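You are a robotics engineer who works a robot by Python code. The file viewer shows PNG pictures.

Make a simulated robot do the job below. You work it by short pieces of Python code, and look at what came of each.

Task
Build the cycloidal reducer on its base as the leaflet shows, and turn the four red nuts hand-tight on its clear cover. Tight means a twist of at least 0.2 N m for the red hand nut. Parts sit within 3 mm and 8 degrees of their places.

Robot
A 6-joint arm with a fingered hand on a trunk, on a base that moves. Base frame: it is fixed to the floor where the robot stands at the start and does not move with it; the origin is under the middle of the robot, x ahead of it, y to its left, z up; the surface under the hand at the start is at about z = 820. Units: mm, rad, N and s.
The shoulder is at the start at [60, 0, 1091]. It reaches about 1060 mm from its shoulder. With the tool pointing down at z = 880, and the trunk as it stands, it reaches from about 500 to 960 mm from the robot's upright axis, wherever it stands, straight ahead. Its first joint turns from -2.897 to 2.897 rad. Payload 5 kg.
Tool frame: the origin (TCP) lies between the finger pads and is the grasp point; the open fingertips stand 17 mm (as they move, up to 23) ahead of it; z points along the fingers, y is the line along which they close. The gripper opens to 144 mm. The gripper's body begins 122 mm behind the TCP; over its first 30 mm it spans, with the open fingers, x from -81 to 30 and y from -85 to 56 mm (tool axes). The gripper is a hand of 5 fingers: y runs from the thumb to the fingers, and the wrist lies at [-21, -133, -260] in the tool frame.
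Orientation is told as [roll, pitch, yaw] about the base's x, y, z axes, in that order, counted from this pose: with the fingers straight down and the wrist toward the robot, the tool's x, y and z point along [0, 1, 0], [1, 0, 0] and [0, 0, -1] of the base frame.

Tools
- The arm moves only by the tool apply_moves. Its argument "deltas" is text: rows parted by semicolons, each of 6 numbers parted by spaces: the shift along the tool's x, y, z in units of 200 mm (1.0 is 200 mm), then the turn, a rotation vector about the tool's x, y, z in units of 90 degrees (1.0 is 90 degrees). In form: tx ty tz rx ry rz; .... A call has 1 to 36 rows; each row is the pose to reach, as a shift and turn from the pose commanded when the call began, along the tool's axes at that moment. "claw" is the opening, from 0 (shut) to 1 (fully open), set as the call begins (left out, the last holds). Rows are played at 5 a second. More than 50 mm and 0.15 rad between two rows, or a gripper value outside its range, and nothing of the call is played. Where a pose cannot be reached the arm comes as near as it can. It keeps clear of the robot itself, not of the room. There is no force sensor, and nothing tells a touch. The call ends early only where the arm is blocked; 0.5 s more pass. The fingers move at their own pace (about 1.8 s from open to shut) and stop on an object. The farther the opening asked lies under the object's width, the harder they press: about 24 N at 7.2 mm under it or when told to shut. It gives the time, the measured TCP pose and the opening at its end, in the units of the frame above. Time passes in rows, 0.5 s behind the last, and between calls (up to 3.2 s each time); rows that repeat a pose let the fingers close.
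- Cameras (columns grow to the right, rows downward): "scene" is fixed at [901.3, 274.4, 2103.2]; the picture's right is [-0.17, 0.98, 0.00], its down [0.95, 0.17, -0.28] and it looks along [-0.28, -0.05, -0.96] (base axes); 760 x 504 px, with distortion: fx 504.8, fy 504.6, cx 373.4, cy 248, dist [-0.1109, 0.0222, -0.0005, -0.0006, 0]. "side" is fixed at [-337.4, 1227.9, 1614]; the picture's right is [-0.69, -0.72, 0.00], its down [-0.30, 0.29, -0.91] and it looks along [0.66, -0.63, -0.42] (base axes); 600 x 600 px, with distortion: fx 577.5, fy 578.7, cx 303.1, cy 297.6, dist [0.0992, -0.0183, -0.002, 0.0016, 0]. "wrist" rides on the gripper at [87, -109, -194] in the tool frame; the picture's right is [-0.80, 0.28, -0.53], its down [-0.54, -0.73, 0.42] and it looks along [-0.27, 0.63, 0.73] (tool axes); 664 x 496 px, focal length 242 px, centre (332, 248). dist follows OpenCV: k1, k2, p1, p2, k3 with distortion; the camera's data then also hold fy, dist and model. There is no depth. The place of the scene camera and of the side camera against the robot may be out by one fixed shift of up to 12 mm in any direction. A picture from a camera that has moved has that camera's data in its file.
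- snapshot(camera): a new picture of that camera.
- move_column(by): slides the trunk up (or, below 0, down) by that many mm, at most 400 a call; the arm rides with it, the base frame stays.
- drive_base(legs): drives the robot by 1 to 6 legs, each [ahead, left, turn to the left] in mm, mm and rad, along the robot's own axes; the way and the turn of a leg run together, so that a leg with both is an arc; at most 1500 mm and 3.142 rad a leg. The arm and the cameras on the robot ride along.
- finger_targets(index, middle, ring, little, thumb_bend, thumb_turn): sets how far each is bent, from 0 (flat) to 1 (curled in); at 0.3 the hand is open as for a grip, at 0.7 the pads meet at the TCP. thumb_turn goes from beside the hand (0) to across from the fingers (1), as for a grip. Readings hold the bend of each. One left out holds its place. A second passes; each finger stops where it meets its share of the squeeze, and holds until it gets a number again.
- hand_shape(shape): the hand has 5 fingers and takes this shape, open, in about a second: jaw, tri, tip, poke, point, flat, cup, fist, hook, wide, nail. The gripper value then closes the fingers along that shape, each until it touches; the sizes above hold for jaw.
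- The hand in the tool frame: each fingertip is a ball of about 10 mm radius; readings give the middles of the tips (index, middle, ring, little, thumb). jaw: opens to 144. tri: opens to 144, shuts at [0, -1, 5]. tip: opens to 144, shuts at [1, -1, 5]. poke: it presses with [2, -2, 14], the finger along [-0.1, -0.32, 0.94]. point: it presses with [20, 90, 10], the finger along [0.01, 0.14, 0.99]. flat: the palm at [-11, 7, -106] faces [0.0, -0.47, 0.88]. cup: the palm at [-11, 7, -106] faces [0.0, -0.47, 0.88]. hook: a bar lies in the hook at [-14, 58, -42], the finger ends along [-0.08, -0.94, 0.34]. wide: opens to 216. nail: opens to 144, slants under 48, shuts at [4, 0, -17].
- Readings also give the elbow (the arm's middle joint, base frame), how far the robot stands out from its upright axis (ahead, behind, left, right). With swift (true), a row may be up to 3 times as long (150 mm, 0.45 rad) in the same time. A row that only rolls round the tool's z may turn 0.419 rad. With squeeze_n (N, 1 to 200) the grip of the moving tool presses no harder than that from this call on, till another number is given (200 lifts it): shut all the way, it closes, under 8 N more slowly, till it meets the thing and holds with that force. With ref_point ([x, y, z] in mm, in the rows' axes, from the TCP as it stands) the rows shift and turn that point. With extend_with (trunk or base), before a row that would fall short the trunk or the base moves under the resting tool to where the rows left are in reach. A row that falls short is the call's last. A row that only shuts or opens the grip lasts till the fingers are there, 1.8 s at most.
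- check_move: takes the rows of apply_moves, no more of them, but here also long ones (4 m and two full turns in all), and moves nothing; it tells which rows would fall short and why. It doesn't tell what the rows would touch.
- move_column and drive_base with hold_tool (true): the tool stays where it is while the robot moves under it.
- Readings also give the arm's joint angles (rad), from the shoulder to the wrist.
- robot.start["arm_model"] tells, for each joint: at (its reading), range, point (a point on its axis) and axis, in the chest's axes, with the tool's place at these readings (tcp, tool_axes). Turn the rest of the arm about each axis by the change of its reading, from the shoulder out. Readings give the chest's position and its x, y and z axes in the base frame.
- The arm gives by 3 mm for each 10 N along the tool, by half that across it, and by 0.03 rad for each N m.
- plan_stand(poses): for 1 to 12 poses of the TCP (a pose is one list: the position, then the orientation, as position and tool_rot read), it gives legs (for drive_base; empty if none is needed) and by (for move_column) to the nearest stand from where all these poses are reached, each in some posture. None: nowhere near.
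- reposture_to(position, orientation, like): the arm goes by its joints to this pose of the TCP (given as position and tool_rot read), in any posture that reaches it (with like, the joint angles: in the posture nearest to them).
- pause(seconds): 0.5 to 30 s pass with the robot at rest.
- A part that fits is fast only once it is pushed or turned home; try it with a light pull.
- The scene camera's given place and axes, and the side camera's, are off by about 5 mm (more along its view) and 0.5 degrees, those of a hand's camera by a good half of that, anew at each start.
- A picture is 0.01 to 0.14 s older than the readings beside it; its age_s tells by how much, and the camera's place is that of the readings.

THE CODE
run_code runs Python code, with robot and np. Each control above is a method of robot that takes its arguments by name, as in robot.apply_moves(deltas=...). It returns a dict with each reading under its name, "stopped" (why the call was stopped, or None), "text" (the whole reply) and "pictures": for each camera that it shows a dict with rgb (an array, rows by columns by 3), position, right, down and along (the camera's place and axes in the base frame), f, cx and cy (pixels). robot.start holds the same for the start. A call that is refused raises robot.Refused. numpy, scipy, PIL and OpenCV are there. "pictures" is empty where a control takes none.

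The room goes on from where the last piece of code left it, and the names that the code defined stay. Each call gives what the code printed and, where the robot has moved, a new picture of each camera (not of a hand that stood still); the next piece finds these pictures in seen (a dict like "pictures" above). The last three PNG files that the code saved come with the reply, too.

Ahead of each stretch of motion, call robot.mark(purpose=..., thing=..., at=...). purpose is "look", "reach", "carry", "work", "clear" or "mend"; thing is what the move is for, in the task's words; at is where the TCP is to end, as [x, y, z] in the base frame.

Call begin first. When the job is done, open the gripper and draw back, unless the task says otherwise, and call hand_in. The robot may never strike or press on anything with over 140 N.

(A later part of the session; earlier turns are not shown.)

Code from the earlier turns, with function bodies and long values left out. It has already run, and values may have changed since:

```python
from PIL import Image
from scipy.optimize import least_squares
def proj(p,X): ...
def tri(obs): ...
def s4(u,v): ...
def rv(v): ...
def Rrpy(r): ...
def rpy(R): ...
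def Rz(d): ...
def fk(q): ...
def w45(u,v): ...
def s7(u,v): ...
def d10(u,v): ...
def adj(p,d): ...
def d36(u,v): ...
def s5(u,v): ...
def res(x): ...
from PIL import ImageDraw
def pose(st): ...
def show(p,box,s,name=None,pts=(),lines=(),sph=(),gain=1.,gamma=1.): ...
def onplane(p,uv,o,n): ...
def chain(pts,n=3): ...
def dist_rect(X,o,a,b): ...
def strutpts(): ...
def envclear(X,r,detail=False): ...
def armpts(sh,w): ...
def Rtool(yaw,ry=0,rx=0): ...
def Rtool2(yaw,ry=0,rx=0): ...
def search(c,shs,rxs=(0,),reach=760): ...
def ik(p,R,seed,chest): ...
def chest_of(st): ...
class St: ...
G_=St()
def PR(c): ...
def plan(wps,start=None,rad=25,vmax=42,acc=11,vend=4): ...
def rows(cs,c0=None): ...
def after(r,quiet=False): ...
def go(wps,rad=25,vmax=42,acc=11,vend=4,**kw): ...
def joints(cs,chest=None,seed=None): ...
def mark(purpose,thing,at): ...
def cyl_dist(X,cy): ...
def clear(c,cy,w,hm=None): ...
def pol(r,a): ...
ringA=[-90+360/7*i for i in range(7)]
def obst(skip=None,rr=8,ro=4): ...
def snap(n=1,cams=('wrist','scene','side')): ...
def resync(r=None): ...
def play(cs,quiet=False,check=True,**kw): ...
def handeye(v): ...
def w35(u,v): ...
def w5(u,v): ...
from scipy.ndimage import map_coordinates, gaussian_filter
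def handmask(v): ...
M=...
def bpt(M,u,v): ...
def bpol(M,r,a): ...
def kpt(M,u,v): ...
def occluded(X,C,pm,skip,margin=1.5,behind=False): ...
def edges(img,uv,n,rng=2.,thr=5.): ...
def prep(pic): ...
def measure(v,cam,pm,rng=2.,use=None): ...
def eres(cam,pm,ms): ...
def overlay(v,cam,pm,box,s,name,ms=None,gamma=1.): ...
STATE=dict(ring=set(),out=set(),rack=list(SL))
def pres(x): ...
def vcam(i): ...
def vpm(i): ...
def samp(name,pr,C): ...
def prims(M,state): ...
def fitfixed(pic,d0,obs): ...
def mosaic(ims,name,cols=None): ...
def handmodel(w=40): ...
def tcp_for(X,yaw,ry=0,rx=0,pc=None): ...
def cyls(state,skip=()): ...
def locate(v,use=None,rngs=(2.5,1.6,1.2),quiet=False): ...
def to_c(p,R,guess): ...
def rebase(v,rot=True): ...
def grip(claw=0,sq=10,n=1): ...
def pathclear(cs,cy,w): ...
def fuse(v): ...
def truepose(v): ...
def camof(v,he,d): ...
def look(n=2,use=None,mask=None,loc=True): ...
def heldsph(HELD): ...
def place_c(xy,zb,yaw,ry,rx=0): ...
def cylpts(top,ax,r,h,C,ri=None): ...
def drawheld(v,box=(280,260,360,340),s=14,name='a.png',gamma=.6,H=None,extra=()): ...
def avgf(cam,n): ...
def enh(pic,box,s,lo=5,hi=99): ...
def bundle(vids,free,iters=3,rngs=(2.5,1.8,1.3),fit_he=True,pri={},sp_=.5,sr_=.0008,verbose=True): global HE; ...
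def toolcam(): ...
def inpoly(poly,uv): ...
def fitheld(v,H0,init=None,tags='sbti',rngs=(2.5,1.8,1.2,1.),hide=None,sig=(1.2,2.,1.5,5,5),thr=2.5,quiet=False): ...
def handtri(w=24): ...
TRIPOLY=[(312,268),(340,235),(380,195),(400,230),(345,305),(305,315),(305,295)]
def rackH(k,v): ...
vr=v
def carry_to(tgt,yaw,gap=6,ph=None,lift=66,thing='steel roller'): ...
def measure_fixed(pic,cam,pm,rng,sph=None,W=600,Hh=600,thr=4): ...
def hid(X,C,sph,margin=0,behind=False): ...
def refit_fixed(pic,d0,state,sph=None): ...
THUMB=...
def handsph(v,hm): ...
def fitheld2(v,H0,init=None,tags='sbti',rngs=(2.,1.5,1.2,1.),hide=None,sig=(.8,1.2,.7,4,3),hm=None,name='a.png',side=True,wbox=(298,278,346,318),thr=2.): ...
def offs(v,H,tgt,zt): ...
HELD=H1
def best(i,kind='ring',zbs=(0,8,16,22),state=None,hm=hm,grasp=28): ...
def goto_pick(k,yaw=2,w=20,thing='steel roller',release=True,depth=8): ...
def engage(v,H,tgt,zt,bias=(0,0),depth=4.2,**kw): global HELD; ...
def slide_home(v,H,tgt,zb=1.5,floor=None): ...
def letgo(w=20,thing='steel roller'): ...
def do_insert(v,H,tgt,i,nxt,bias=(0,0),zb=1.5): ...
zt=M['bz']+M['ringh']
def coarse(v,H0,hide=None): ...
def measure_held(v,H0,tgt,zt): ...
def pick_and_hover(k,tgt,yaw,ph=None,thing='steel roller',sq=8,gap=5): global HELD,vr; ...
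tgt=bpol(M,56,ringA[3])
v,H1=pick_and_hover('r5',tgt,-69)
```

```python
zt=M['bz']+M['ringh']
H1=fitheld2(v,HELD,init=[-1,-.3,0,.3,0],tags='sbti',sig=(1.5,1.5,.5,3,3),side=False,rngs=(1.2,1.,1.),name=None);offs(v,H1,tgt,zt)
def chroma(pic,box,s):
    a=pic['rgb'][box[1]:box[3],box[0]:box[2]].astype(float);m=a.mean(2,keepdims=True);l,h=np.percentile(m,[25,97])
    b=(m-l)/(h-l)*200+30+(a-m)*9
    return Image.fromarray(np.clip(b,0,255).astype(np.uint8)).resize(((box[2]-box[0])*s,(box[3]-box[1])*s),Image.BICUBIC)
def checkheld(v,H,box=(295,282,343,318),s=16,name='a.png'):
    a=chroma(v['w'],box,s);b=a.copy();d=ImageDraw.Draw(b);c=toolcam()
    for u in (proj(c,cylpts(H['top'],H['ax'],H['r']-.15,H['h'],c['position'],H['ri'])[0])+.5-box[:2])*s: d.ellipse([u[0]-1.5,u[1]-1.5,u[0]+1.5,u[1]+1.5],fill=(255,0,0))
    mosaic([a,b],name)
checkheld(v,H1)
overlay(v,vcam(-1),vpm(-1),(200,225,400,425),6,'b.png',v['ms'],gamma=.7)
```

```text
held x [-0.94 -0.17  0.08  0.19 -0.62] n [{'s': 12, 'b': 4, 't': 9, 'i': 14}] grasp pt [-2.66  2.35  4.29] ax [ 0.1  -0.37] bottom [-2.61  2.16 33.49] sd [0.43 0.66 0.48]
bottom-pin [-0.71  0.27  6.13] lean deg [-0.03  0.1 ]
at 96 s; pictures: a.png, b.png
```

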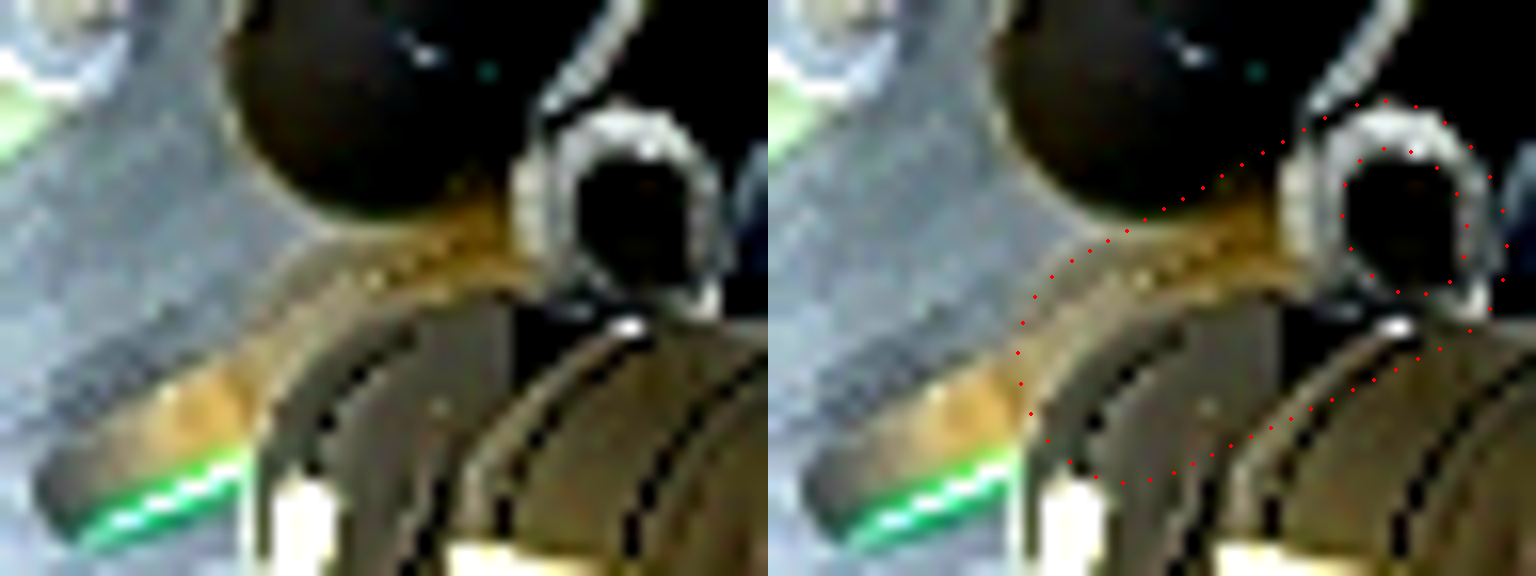

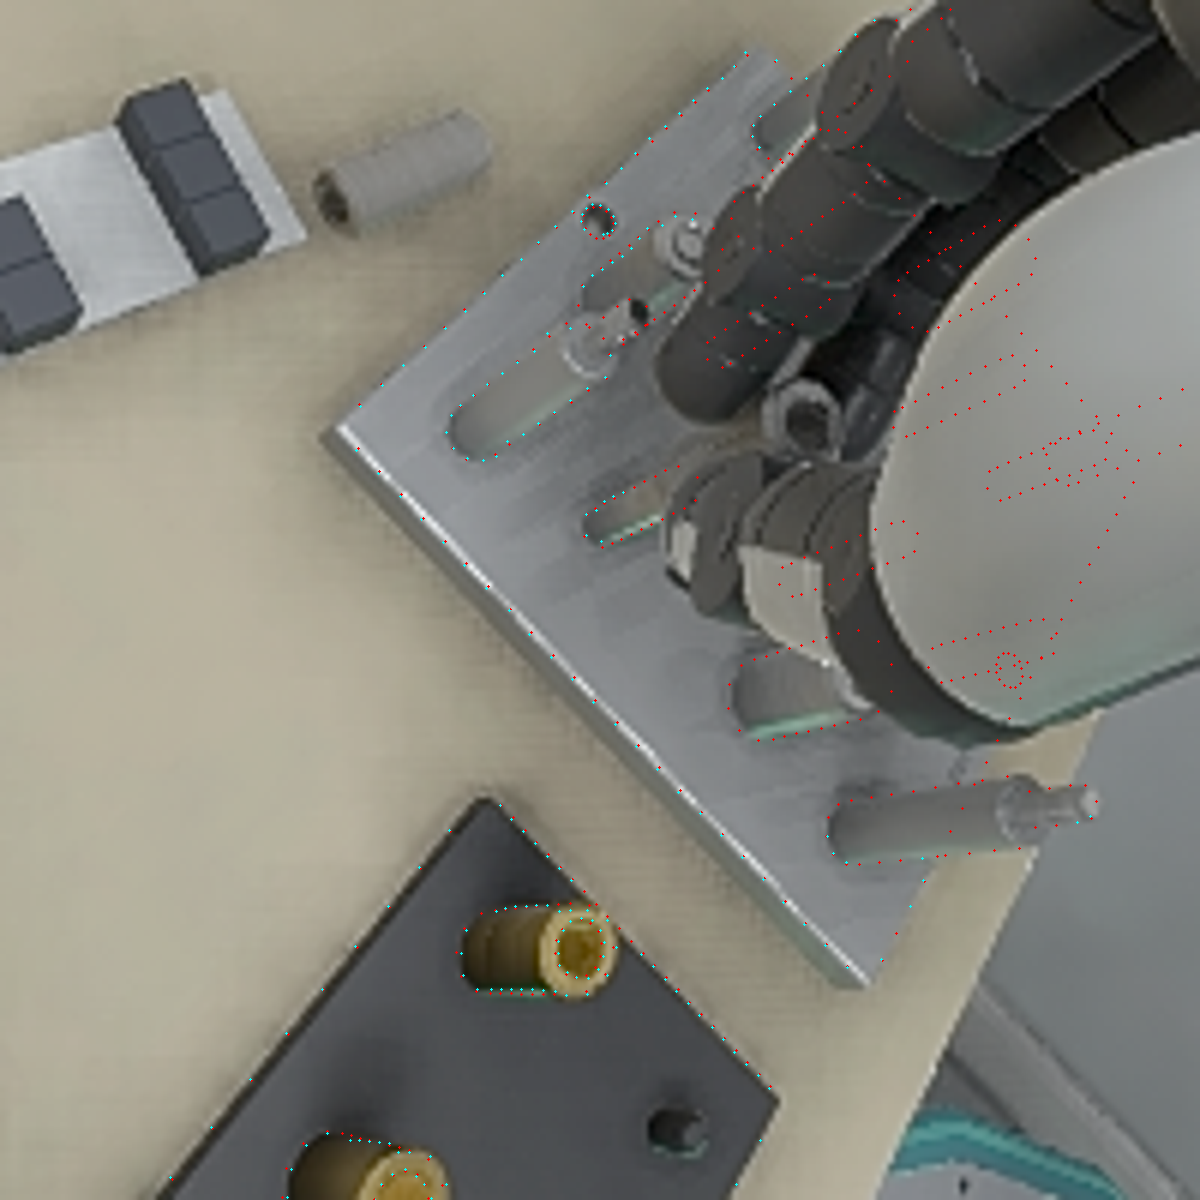

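```python
v,H1,ok=do_insert(v,H1,tgt,3,'r6',bias=(.05,.25),zb=2.5)
```

```text
true-cmd [ 0.25  0.28  1.2  -0.07 -0.09 -0.26]
bottom-pin [-0.71  0.27  6.13] lean deg [-0.03  0.1 ]
t 97.2 v 30 cmd [531.74 -31.63 892.68 -69.     0.     0.  ] err [-0.54  0.13 -1.28] [-0.28  0.08  0.07] w 4.1 stop None q [-0.152, 0.351, 0.0, 1.555, -1.091, 1.396, 1.216] chest [-148.8, 0.8, 931.2]
locate n 263 med 0.24 dp [0.47 0.38 1.03] [-0.03  0.03 -0.01]
held x [ 0.53  1.03  0.91 -1.58 -2.43] n [{'s': 13, 'b': 4, 't': 10, 'i': 14}] grasp pt [-2.12  3.37  5.2 ] ax [-1.48 -2.8 ] bottom [-2.88  1.95 34.36] sd [0.49 0.74 1.04]
bottom-pin [-0.67  0.07 -5.03] lean deg [-2.46  1.78]
finger change 1.8 hand dz 0.04 top shift px [-0.72 -1.24]
NOT ENGAGED
at 97 s; pictures: scene, wrist, side, a.png
```

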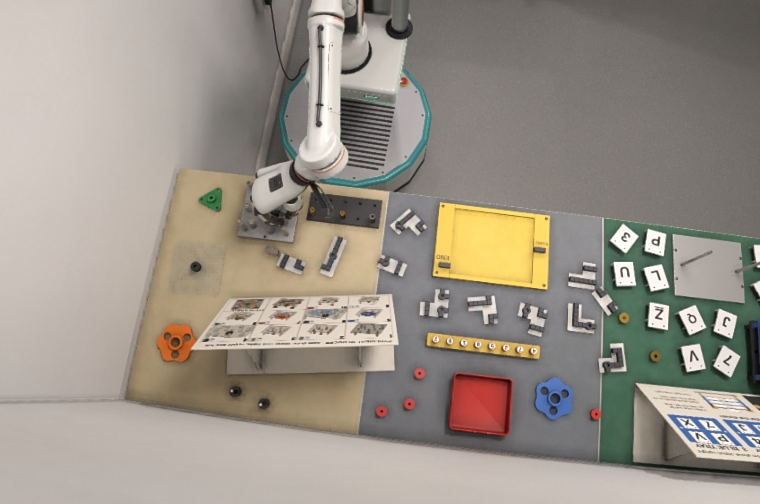

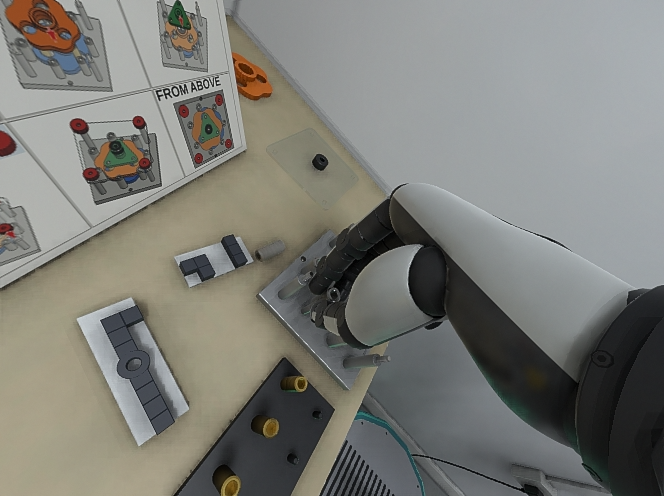

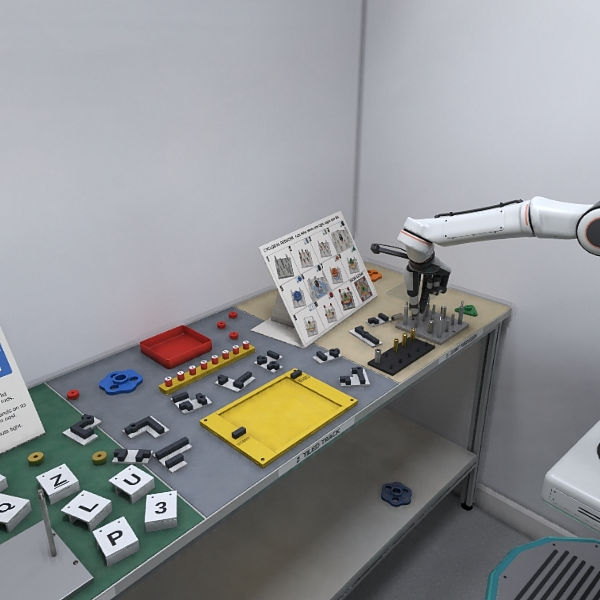

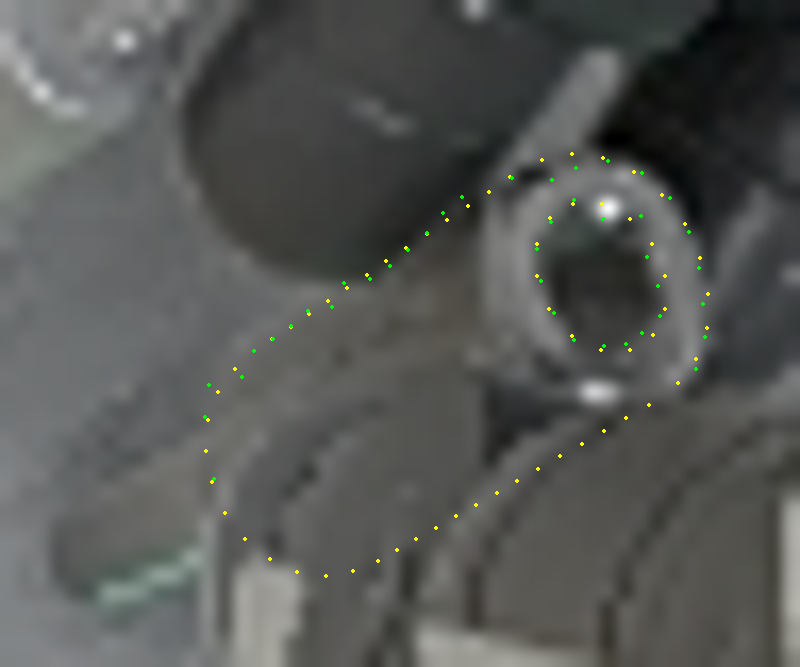

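```python
def finish(v2,H1,tgt,i,nxt,zb=2,kind='ring'):
    v3,H1,ok=slide_home(v2,H1,tgt,zb)
    if not ok: print('NOT HOME');return v3,H1,False
    rebase(v3,rot=False);letgo(thing='steel roller' if kind=='ring' else 'brass sleeve');STATE[kind].add(i)
    if nxt:
        g=goto_pick(nxt,release=False,thing='steel roller' if nxt[0]=='r' else 'brass sleeve');v3=look(2,mask=[TRIPOLY]);print('true-g',truepose(v3)[0]-g[:3])
    return v3,H1,True
v,H1,ok=finish(v,H1,tgt,3,'r6',zb=2.5)
```

```text
true-cmd [-0.24  0.24  0.04 -0.02 -0.18 -0.26]
slide [ -0.16   0.36 -28.58]
t 98.8 v 31 cmd [531.34 -31.02 864.14 -69.     0.     0.  ] err [ 0.16 -1.78 -1.64] [-0.33  0.06 -0.04] w 5.8 stop None q [-0.154, 0.374, 0.0, 1.595, -1.091, 1.337, 1.285] chest [-149.0, 0.8, 931.3]
locate n 227 med 0.26 dp [-0.35  0.82  1.21] [-0.02  0.05 -0.02]
held x [-0.4  -0.41 -0.17 -0.02  1.03] n [{'s': 14, 'b': 4, 't': 10, 'i': 13}] grasp pt [-2.52  2.98  5.  ] ax [-1.5  -1.77] bottom [-3.29  2.08 34.18] sd [0.45 0.72 1.04]
bottom-pin [-1.25  0.29  1.48] lean deg [-2.1   0.75]
true-cmd [-0.09  0.15 -0.34]
true-cmd [-0.09  0.15 -0.34 -0.05 -0.19 -0.32]
t 100.3 v 32 cmd [531.25 -30.87 863.8  -69.     0.     0.  ] err [-1.45  1.67 -1.  ] [-0.62  0.01 -0.21] w 21.0 stop None q [-0.161, 0.374, 0.0, 1.599, -1.098, 1.344, 1.293] chest [-149.3, 1.4, 931.3]
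L 918 22 [ 3.  7. 10. 11.  9. 10. 22. 38. 42. 42. 42. 42. 43. 45. 45. 42. 41. 36. 21.  7.  3.]
t 105.2 v 32 cmd [481.58 191.11 857.4    2.     0.     0.  ] err [-0.48 -0.91 -1.5 ] [-0.    0.11 -0.11] w 21.0 stop None q [-0.356, 0.138, 0.0, 1.923, -0.56, 0.574, 0.485] chest [-149.1, 1.1, 931.2]
locate n 278 med 0.17 dp [ 0.98 -0.88 -0.36] [-0.02 -0.01  0.02]
true-g [ 0.66 -1.72 -1.57]
at 105 s; pictures: scene, wrist, side, a.png
```

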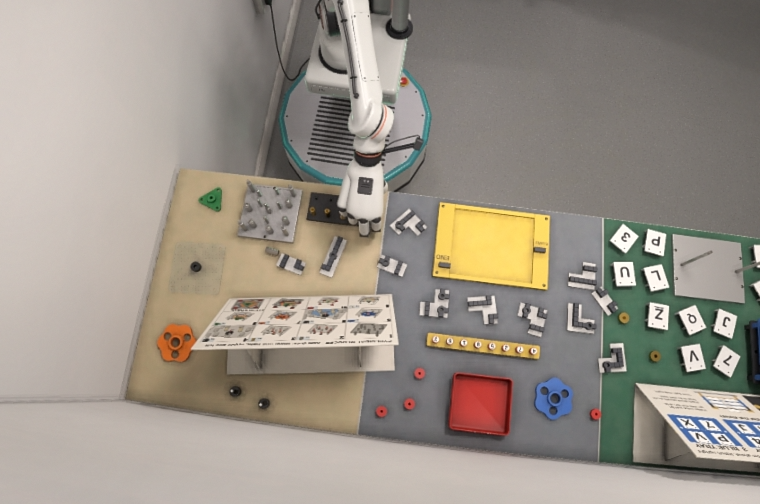

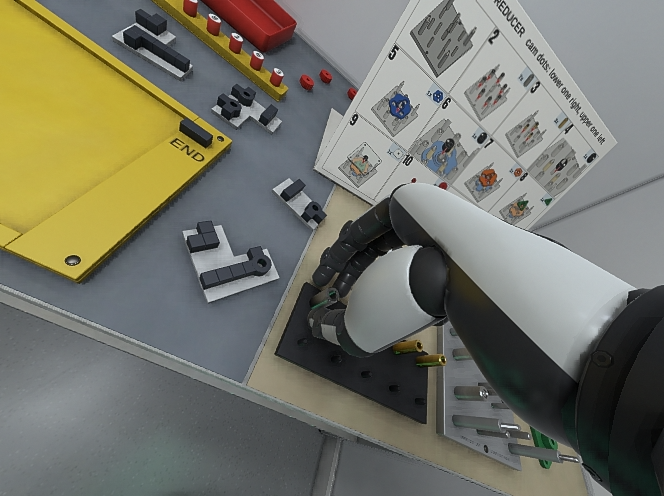

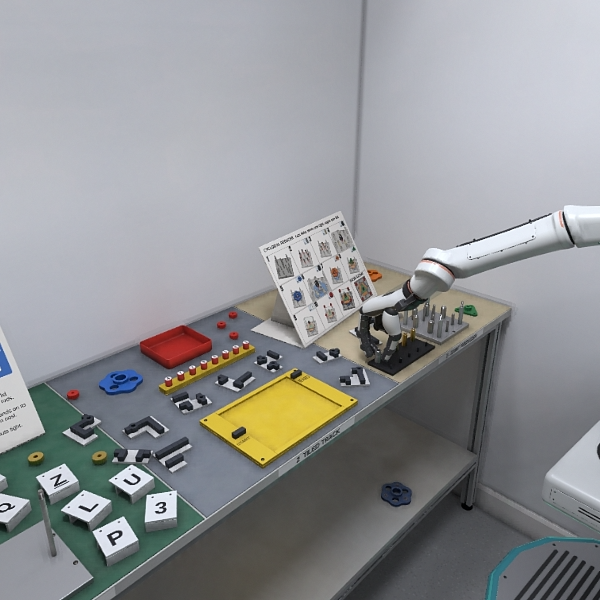

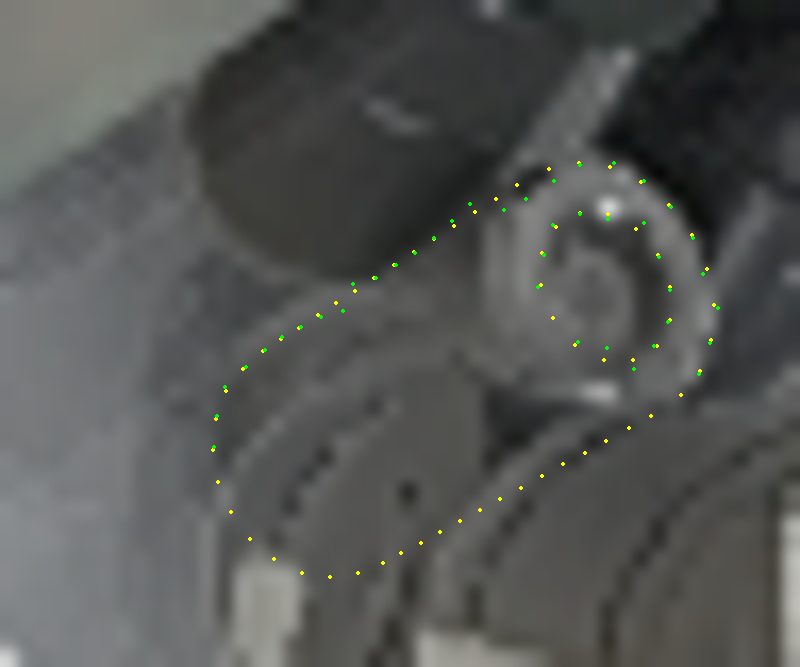

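```python
def binding(c,state,skip,hm):
    p,R=PR(c);X=p+hm[:,:3]@R.T;pm={k:q for k,q in prims(M,state).items() if q[0]=='cyl' and k not in skip};ks=list(pm)
    D=cyl_dist(X,[(q[1],q[2],q[3],q[5]) for q in pm.values()])-hm[:,3:4];o=np.argsort(D.min(0))[:3]
    return [(ks[j],round(float(D[:,j].min()),1),int(D[:,j].argmin())) for j in o]
xy=bpol(M,56,ringA[6]);hm=handtri(14)
for zb in(10,20):
  for y in(-50,-45,-40,-35,-30,-25,5,10,15,20,115,125,135):
    print(zb,y,binding(tcp_for([*xy,M['bz']+27+zb],y,0,pc=np.array([0,2.8,5.5])),STATE,['ring6'],hm))
print(joints([tcp_for([*xy,870],y,0) for y in (60,90,115,125,135)])[:,:7])
```

```text
10 -50 [('post2', -4.2, 13), ('stud2', -1.3, 13), ('out2', 4.8, 0)]
10 -45 [('post2', -2.6, 13), ('stud2', 0.3, 13), ('out2', 3.4, 1)]
10 -40 [('post2', -1.0, 13), ('out2', 1.9, 1), ('stud2', 2.0, 13)]
10 -35 [('out2', 0.4, 1), ('post2', 0.7, 13), ('stud2', 3.6, 13)]
10 -30 [('out2', -0.8, 1), ('post2', 2.3, 13), ('stud2', 5.3, 13)]
10 -25 [('out2', -1.9, 1), ('post2', 3.9, 13), ('stud2', 6.9, 13)]
10 5 [('out2', -0.6, 2), ('post2', 5.6, 26), ('stud2', 8.6, 26)]
10 10 [('out2', 0.6, 2), ('post2', 3.9, 26), ('stud2', 6.9, 26)]
10 15 [('out2', 2.0, 2), ('post2', 2.2, 26), ('stud2', 5.1, 26)]
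10 20 [('post2', 0.4, 26), ('out2', 2.8, 15), ('stud2', 3.3, 26)]
10 115 [('post2', 2.9, 26), ('stud2', 5.8, 26), ('out2', 11.4, 13)]
10 125 [('post2', 6.3, 26), ('stud2', 9.3, 26), ('ring5', 13.9, 16)]
10 135 [('post2', 9.4, 0), ('ringS0', 11.9, 27), ('stud2', 12.4, 0)]
20 -50 [('post2', -4.2, 13), ('stud2', -1.3, 13), ('out2', 5.5, 0)]
20 -45 [('post2', -2.6, 13), ('stud2', 0.3, 13), ('out2', 4.2, 0)]
20 -40 [('post2', -1.0, 13), ('stud2', 2.0, 13), ('out2', 3.1, 0)]
20 -35 [('post2', 0.7, 13), ('out2', 2.1, 0), ('stud2', 3.6, 13)]
20 -30 [('out2', 1.3, 0), ('post2', 2.3, 13), ('stud2', 5.3, 13)]
20 -25 [('out2', 0.7, 0), ('post2', 3.9, 13), ('stud2', 6.9, 13)]
20 5 [('out2', 3.2, 0), ('post2', 5.6, 26), ('stud2', 8.6, 26)]
20 10 [('post2', 3.9, 26), ('out2', 4.4, 0), ('stud2', 6.9, 26)]
20 15 [('post2', 2.2, 26), ('stud2', 5.1, 26), ('out2', 5.7, 0)]
20 20 [('post2', 0.4, 26), ('stud2', 3.3, 26), ('out2', 7.1, 0)]
20 115 [('post2', 2.9, 26), ('stud2', 5.8, 26), ('out2', 11.9, 13)]
20 125 [('post2', 6.3, 26), ('stud2', 9.3, 26), ('out2', 15.1, 13)]
20 135 [('post2', 9.4, 0), ('stud2', 12.4, 0), ('ringS0', 13.8, 39)]
[[ 0.46  0.38  0.    1.55  0.26  1.48 -2.17]
 [ 0.42  0.58  0.    1.26 -0.05  1.95 -2.7 ]
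 [ 0.36  0.72  0.    1.03 -0.42  2.35 -3.22]
 [ 0.33  0.77  0.    0.95 -0.61  2.52 -3.47]
 [ 0.3   0.81  0.    0.89 -0.83  2.7  -3.75]]
at 105 s; pictures: none, as the robot has not moved
```

```python
tgt=bpol(M,56,ringA[6]);v,H1=pick_and_hover('r6',tgt,8);checkheld(v,H1,name='c.png')
```

```text
t 106.3 v 33 cmd [481.58 191.11 857.4    2.     0.     0.  ] err [-0.78 -0.41 -1.7 ] [ 0.    0.   -0.11] w 7.9 stop None q [-0.358, 0.138, 0.0, 1.925, -0.564, 0.574, 0.489] chest [-149.1, 1.1, 931.2]
[12.9, 9.7, 4.7] [0.6, -16.6, 3.9]
locate n 273 med 0.17 dp [ 0.75 -0.82 -0.16] [ 0.01 -0.02  0.01]
true-cmd [ 0.36 -1.21 -1.71 -0.11  0.01  0.  ]
rack pos in tool [1.23 2.48 2.79]
coarse (np.float64(44.69508959930733), [np.float64(-1.5), np.float64(-1.5), 0, 0, 2])
held x [-1.48 -1.83  0.08 -0.57  3.97] n [{'s': 14, 'b': 6, 't': 8, 'i': 13}] grasp pt [-0.26  0.66  2.87] ax [-0.58  3.96] bottom [-0.55  2.67 32.  ] sd [0.3  0.46 0.48]
lift 70 18 [51. 52. 59. 63. 57. 43. 30. 32. 32. 32. 17. 13. 26. 29. 25. 14.  8.]
t 110.4 v 34 cmd [ 463.41 -122.79  900.41    8.      0.      0.  ] err [-0.41 -1.01  1.09] [-0.1  -0.13  0.14] w 5.4 stop None q [0.37, 0.054, 0.0, 1.908, 0.3, 0.764, -1.025] chest [-149.2, -0.5, 931.7]
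[[12.9, 9.7, 4.7], [-12.9, 12.3, 6.0], [-34.5, -6.0, -93.2], [-51.7, -8.4, -99.2], [-0.3, -14.9, 4.5]]
locate n 439 med 0.14 dp [ 0.3  -0.13 -0.17] [ 0.03  0.   -0.01]
true-cmd [-0.59 -0.71  0.94]
coarse (np.float64(40.14523730836137), [np.float64(-1.0), np.float64(1.0), 0, 0, 0])
held x [-0.5   0.05 -0.13 -0.52  0.08] n [{'s': 13, 'b': 4, 't': 8, 'i': 11}, {'s': 8, 'b': 6, 't': 0, 'i': 0}] grasp pt [-0.76  0.7   2.73] ax [-1.1   4.04] bottom [-1.32  2.75 31.85] sd [0.33 0.42 0.44]
bottom-pin [-0.36 -1.46  6.09] lean deg [ 4.23 -0.55]
held x [-0.51  0.08  0.   -0.5   0.  ] n [{'s': 13, 'b': 6, 't': 7, 'i': 11}] grasp pt [-0.77  0.73  2.86] ax [-1.07  3.97] bottom [-1.31  2.75 31.98] sd [0.31 0.45 0.47]
bottom-pin [-0.36 -1.46  5.96] lean deg [ 4.15 -0.53]
held x [-0.41 -0.04 -0.14 -0.73  0.32] n [{'s': 12, 'b': 4, 't': 8, 'i': 0}, {'s': 8, 'b': 6, 't': 0, 'i': 0}] grasp pt [-0.67  0.61  2.73] ax [-1.31  4.28] bottom [-1.33  2.79 31.84] sd [0.33 0.42 0.44]
bottom-pin [-0.32 -1.48  6.11] lean deg [ 4.5  -0.72]
held x [-0.42 -0.01 -0.   -0.76  0.29] n [{'s': 13, 'b': 6, 't': 7, 'i': 0}] grasp pt [-0.68  0.64  2.86] ax [-1.34  4.25] bottom [-1.36  2.81 31.97] sd [0.31 0.44 0.47]
bottom-pin [-0.29 -1.5   5.97] lean deg [ 4.48 -0.75]
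at 110 s; pictures: scene, wrist, side, b.png, a.png, c.png
```

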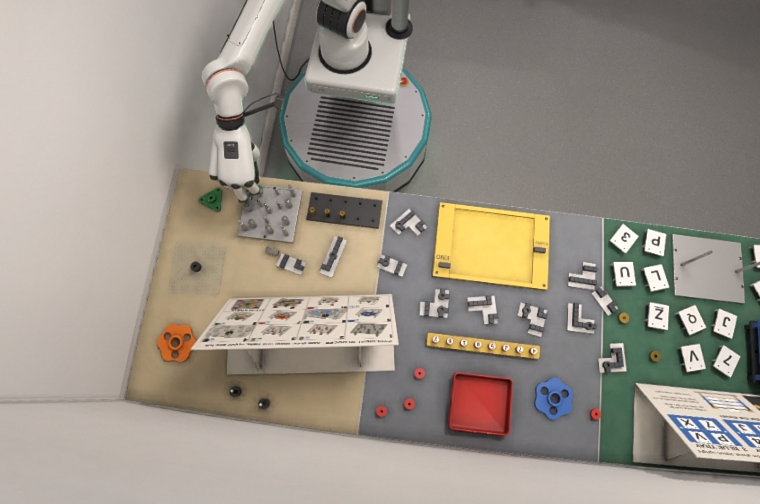

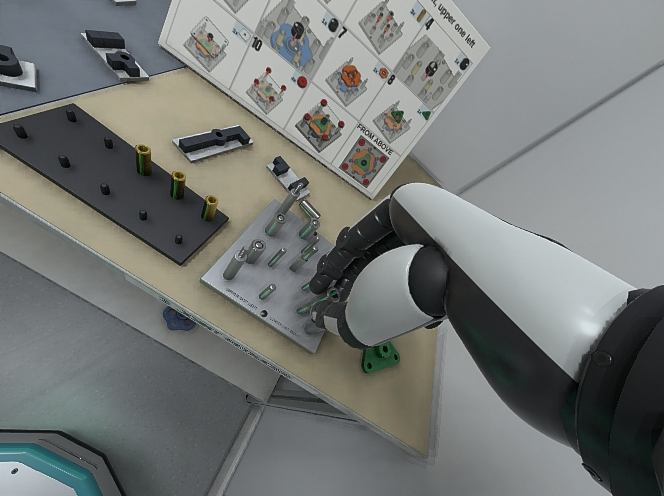

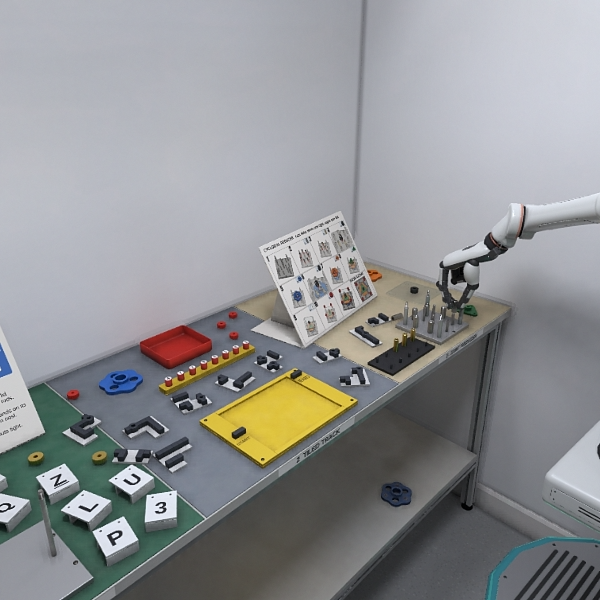

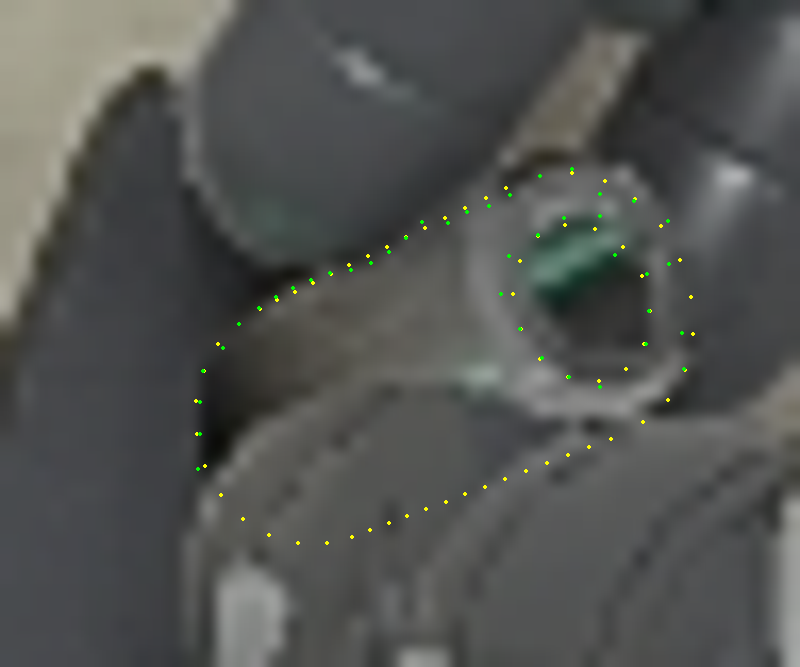

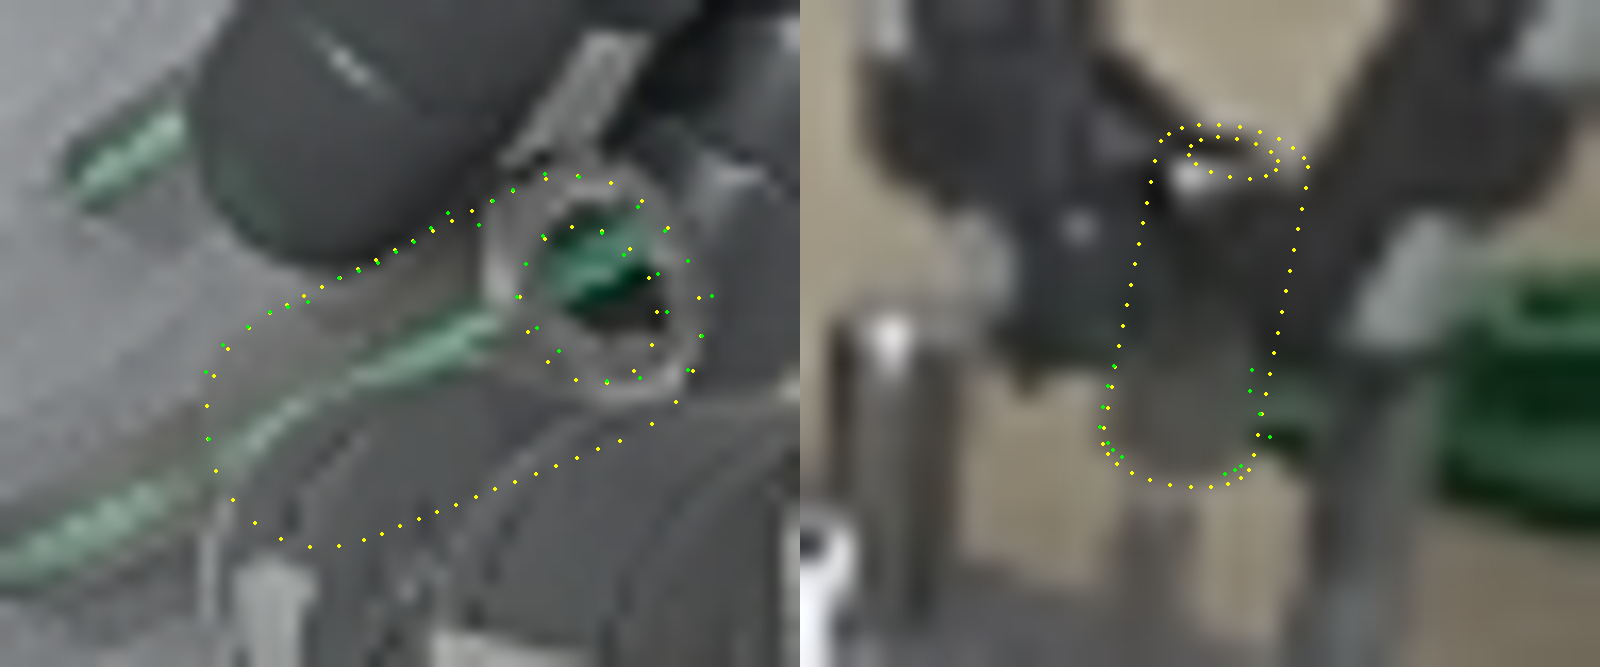

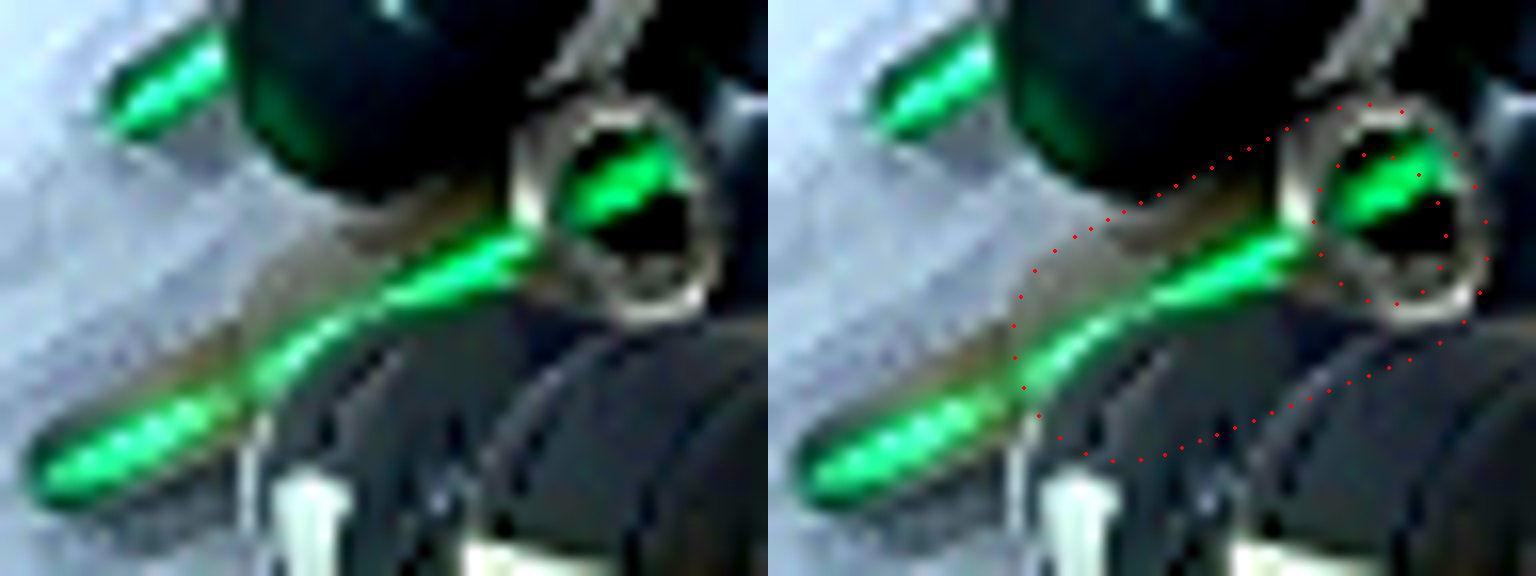

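```python
zt=M['bz']+M['ringh']
H1=fitheld2(v,HELD,init=[-.5,1.6,0,-.5,-3],sig=(1.5,2.5,.5,3,5),rngs=(1.2,1.,1.),name='b.png');o=offs(v,H1,tgt,zt)
assert np.linalg.norm(o[:2]-[-.35,-1.47])<.7
v2,H2,ok=engage(v,H1,tgt,zt)
print(ok)
```

```text
held x [-0.7   0.83 -0.13 -0.38 -1.31] n [{'s': 12, 'b': 4, 't': 9, 'i': 12}, {'s': 8, 'b': 6, 't': 0, 'i': 0}] grasp pt [-0.96  1.48  2.68] ax [-0.96  2.65] bottom [-1.45  2.83 31.84] sd [0.33 0.43 0.43]
bottom-pin [-0.26 -1.59  6.1 ] lean deg [ 2.84 -0.6 ]
true-cmd [-0.59 -0.71  0.94  0.09 -0.04 -0.07]
bottom-pin [-0.26 -1.59  6.1 ] lean deg [ 2.84 -0.6 ]
t 112.0 v 35 cmd [ 463.09 -121.91  891.05    8.      0.      0.  ] err [0.41 1.31 0.55] [-0.1  -0.13  0.08] w 6.8 stop None q [0.365, 0.063, 0.0, 1.922, 0.318, 0.737, -1.028] chest [-149.2, -0.5, 931.7]
locate n 432 med 0.15 dp [ 0.16 -0.2  -0.2 ] [0.03 0.   0.03]
held x [ 0.19 -0.08  0.2  -1.4  -1.68] n [{'s': 12, 'b': 5, 't': 10, 'i': 12}] grasp pt [-0.78  1.4   2.89] ax [-2.36  0.98] bottom [-1.98  1.9  32.06] sd [0.48 0.74 1.09]
bottom-pin [ 0.02 -0.42 -3.68] lean deg [ 1.36 -2.29]
finger change 1.6 hand dz 0.73 top shift px [-0.37 -0.24]
True
at 112 s; pictures: scene, wrist, side, b.png, a.png
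```

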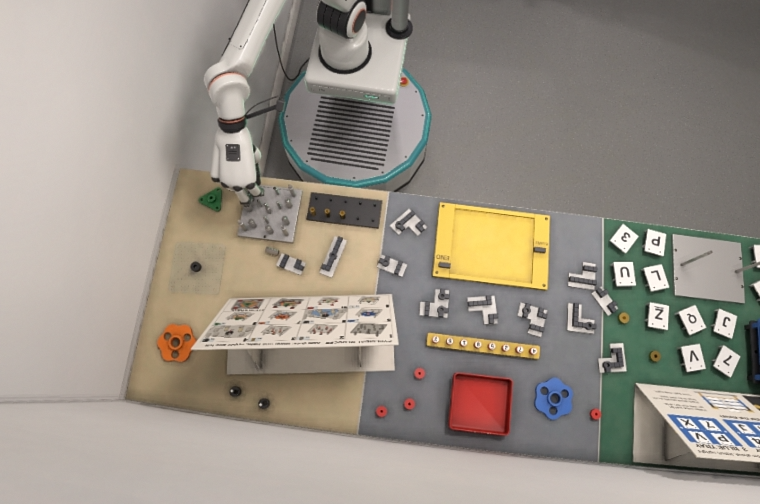

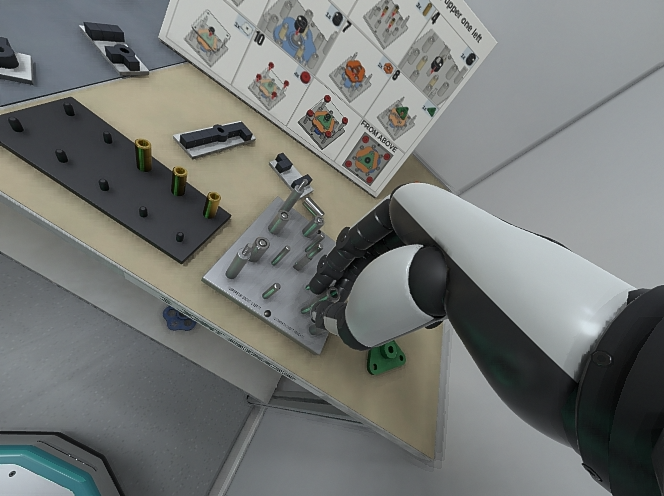

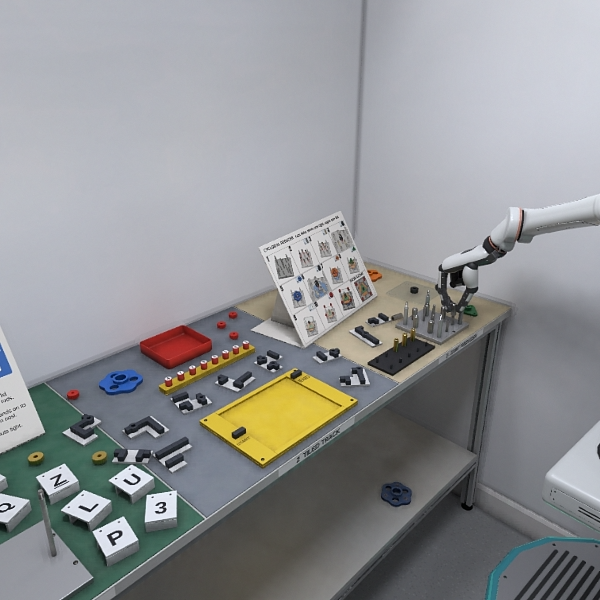

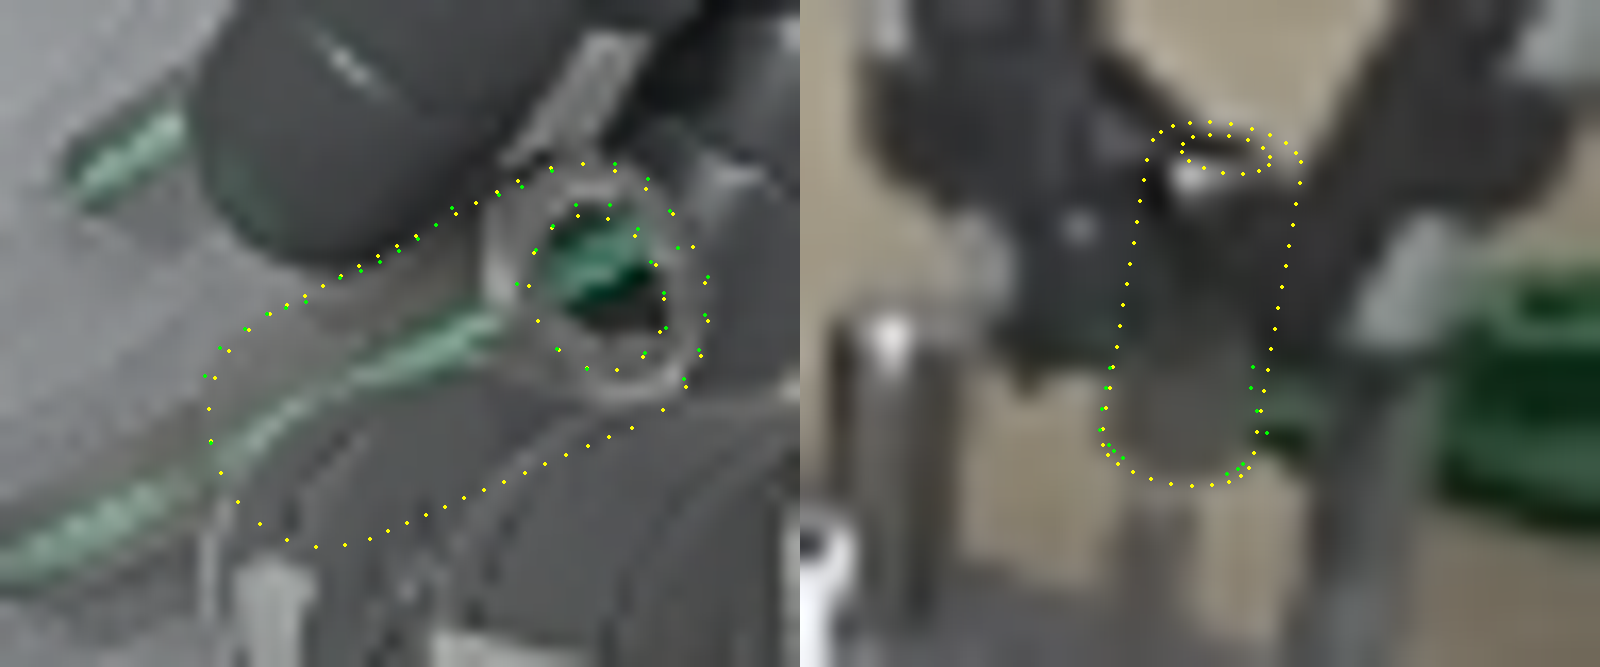

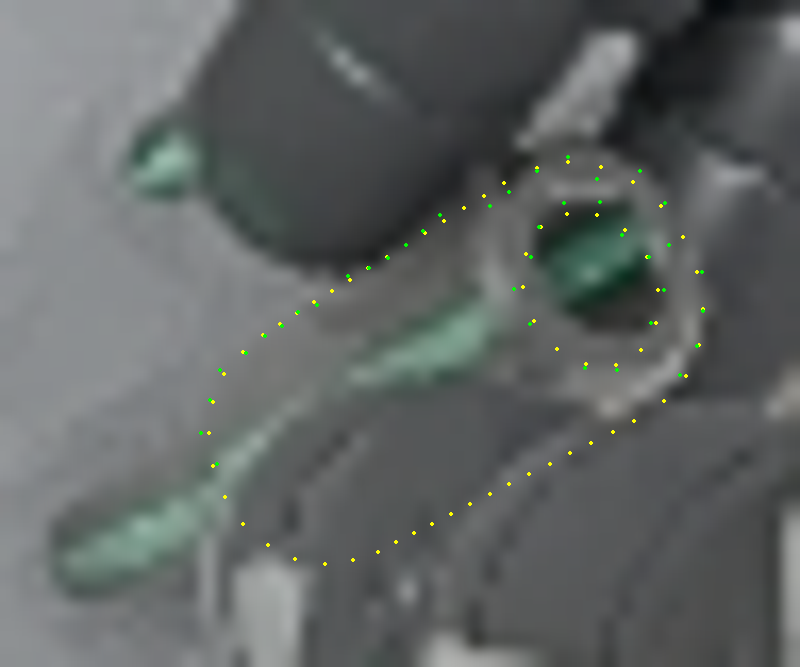

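```python
v3,H3,ok=slide_home(v2,H2,tgt,zb=20);print(ok)
if ok:
    rebase(v3,rot=False);letgo(15);STATE['ring'].add(6)
    v=look(4,mask=[TRIPOLY]);overlay(v,vcam(-1),vpm(-1),(230,180,390,350),7,'a.png',v['ms'],gamma=.7)
# fallen roller: fit a lying cylinder to earlier views
def fitlying(vids,x0,r=8.,h=36.):
    x=np.array(x0,float)
    def P_(x,cam):
        ax=np.array([np.cos(np.radians(x[3])),np.sin(np.radians(x[3])),0]);s=1 if (cam['position']-x[:3])@ax<0 else -1
        return cylpts(x[:3]-s*ax*h/2,s*ax,r-.15,h,cam['position'],None)
    for rng in(3,2,1.4,1.):
        O=[]
        for i in vids:
            cam=vcam(i);X,T,tag=P_(x,cam);uv=proj(cam,X);t=proj(cam,X+.2*T)-uv;t/=np.linalg.norm(t,axis=1,keepdims=True);n=np.c_[-t[:,1],t[:,0]]
            e,g,good=edges(prep(G_.views[i]['w']),uv,n,rng,4);O.append((cam,good,e[good],n[good]))
        s=least_squares(lambda x:np.concatenate([((proj(c,P_(x,c)[0][ok])-e)*n).sum(1)/.3 for c,ok,e,n in O]),x,loss='cauchy');x=s.x
    print(x,np.median(np.abs(s.fun))*.3)
    ims=[]
    for i in vids:
        cam=vcam(i);uv=proj(cam,P_(x,cam)[0]);c0=uv.mean(0).round().astype(int);box=(c0[0]-30,c0[1]-30,c0[0]+30,c0[1]+30);im=show(cam,box,8);d=ImageDraw.Draw(im)
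        for u in (uv+.5-box[:2])*8: d.ellipse([u[0]-1,u[1]-1,u[0]+1,u[1]+1],fill=(255,0,0))
        ims.append(im)
    mosaic(ims,'b.png',3);return x
A,e=tri([(vcam(6),np.array([272.5,254.])),(vcam(10),np.array([274.,270.])),(vcam(30),np.array([255.,258.]))]);B,e2=tri([(vcam(6),np.array([296.,267.5])),(vcam(10),np.array([300.,276.])),(vcam(30),np.array([279.5,248.5]))]);print(A,e,B,e2)
LY=fitlying([6,10,11,15,30,31],[*(A+B)/2,np.degrees(np.arctan2((A-B)[1],(A-B)[0]))])
```

```text
true-cmd [ 0.87  0.27  0.73  0.05 -0.1  -0.05]
slide [  0.3   -0.27 -11.78]
t 112.9 v 36 cmd [ 464.26 -121.91  880.01    8.      0.      0.  ] err [ 0.24 -0.49 -0.81] [-0.1  -0.13  0.14] w 7.0 stop None q [0.365, 0.077, 0.0, 1.939, 0.347, 0.707, -1.047] chest [-149.2, -0.5, 931.7]
locate n 418 med 0.16 dp [-0.02  0.1  -0.26] [ 0.03 -0.01 -0.01]
held x [ 0.11  0.33 -0.37 -1.63  0.11] n [{'s': 13, 'b': 3, 't': 9, 'i': 11}] grasp pt [-0.65  1.72  2.51] ax [-3.99  1.09] bottom [-2.68  2.28 31.64] sd [0.66 1.11 1.11]
bottom-pin [ 0.63 -1.48 19.13] lean deg [ 1.7 -3.9]
true-cmd [-0.16 -0.15 -1.07]
True
true-cmd [-0.16 -0.15 -1.07  0.07 -0.1  -0.05]
t 114.4 v 37 cmd [ 464.1  -122.05  878.93    8.      0.      0.  ] err [-0.6   0.95 -0.03] [-0.1  -0.13  0.08] w 15.5 stop None q [0.365, 0.075, 0.0, 1.939, 0.347, 0.707, -1.045] chest [-149.2, -0.5, 931.7]
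locate n 415 med 0.15 dp [ 0.18 -0.11 -0.31] [ 0.01 -0.01  0.01]
[616.78 -41.82 816.86] [array([-0.2,  0.6]), array([ 0.7, -1.1]), array([-0.2,  0.7])] [608.26 -72.26 828.03] [array([0.5, 0.1]), array([-0.4,  0.2]), array([-0.3, -0.1])]
[612.53 -56.48 823.8   81.79] 0.2720442103554959
at 114 s; pictures: scene, wrist, side, a.png, b.png
```

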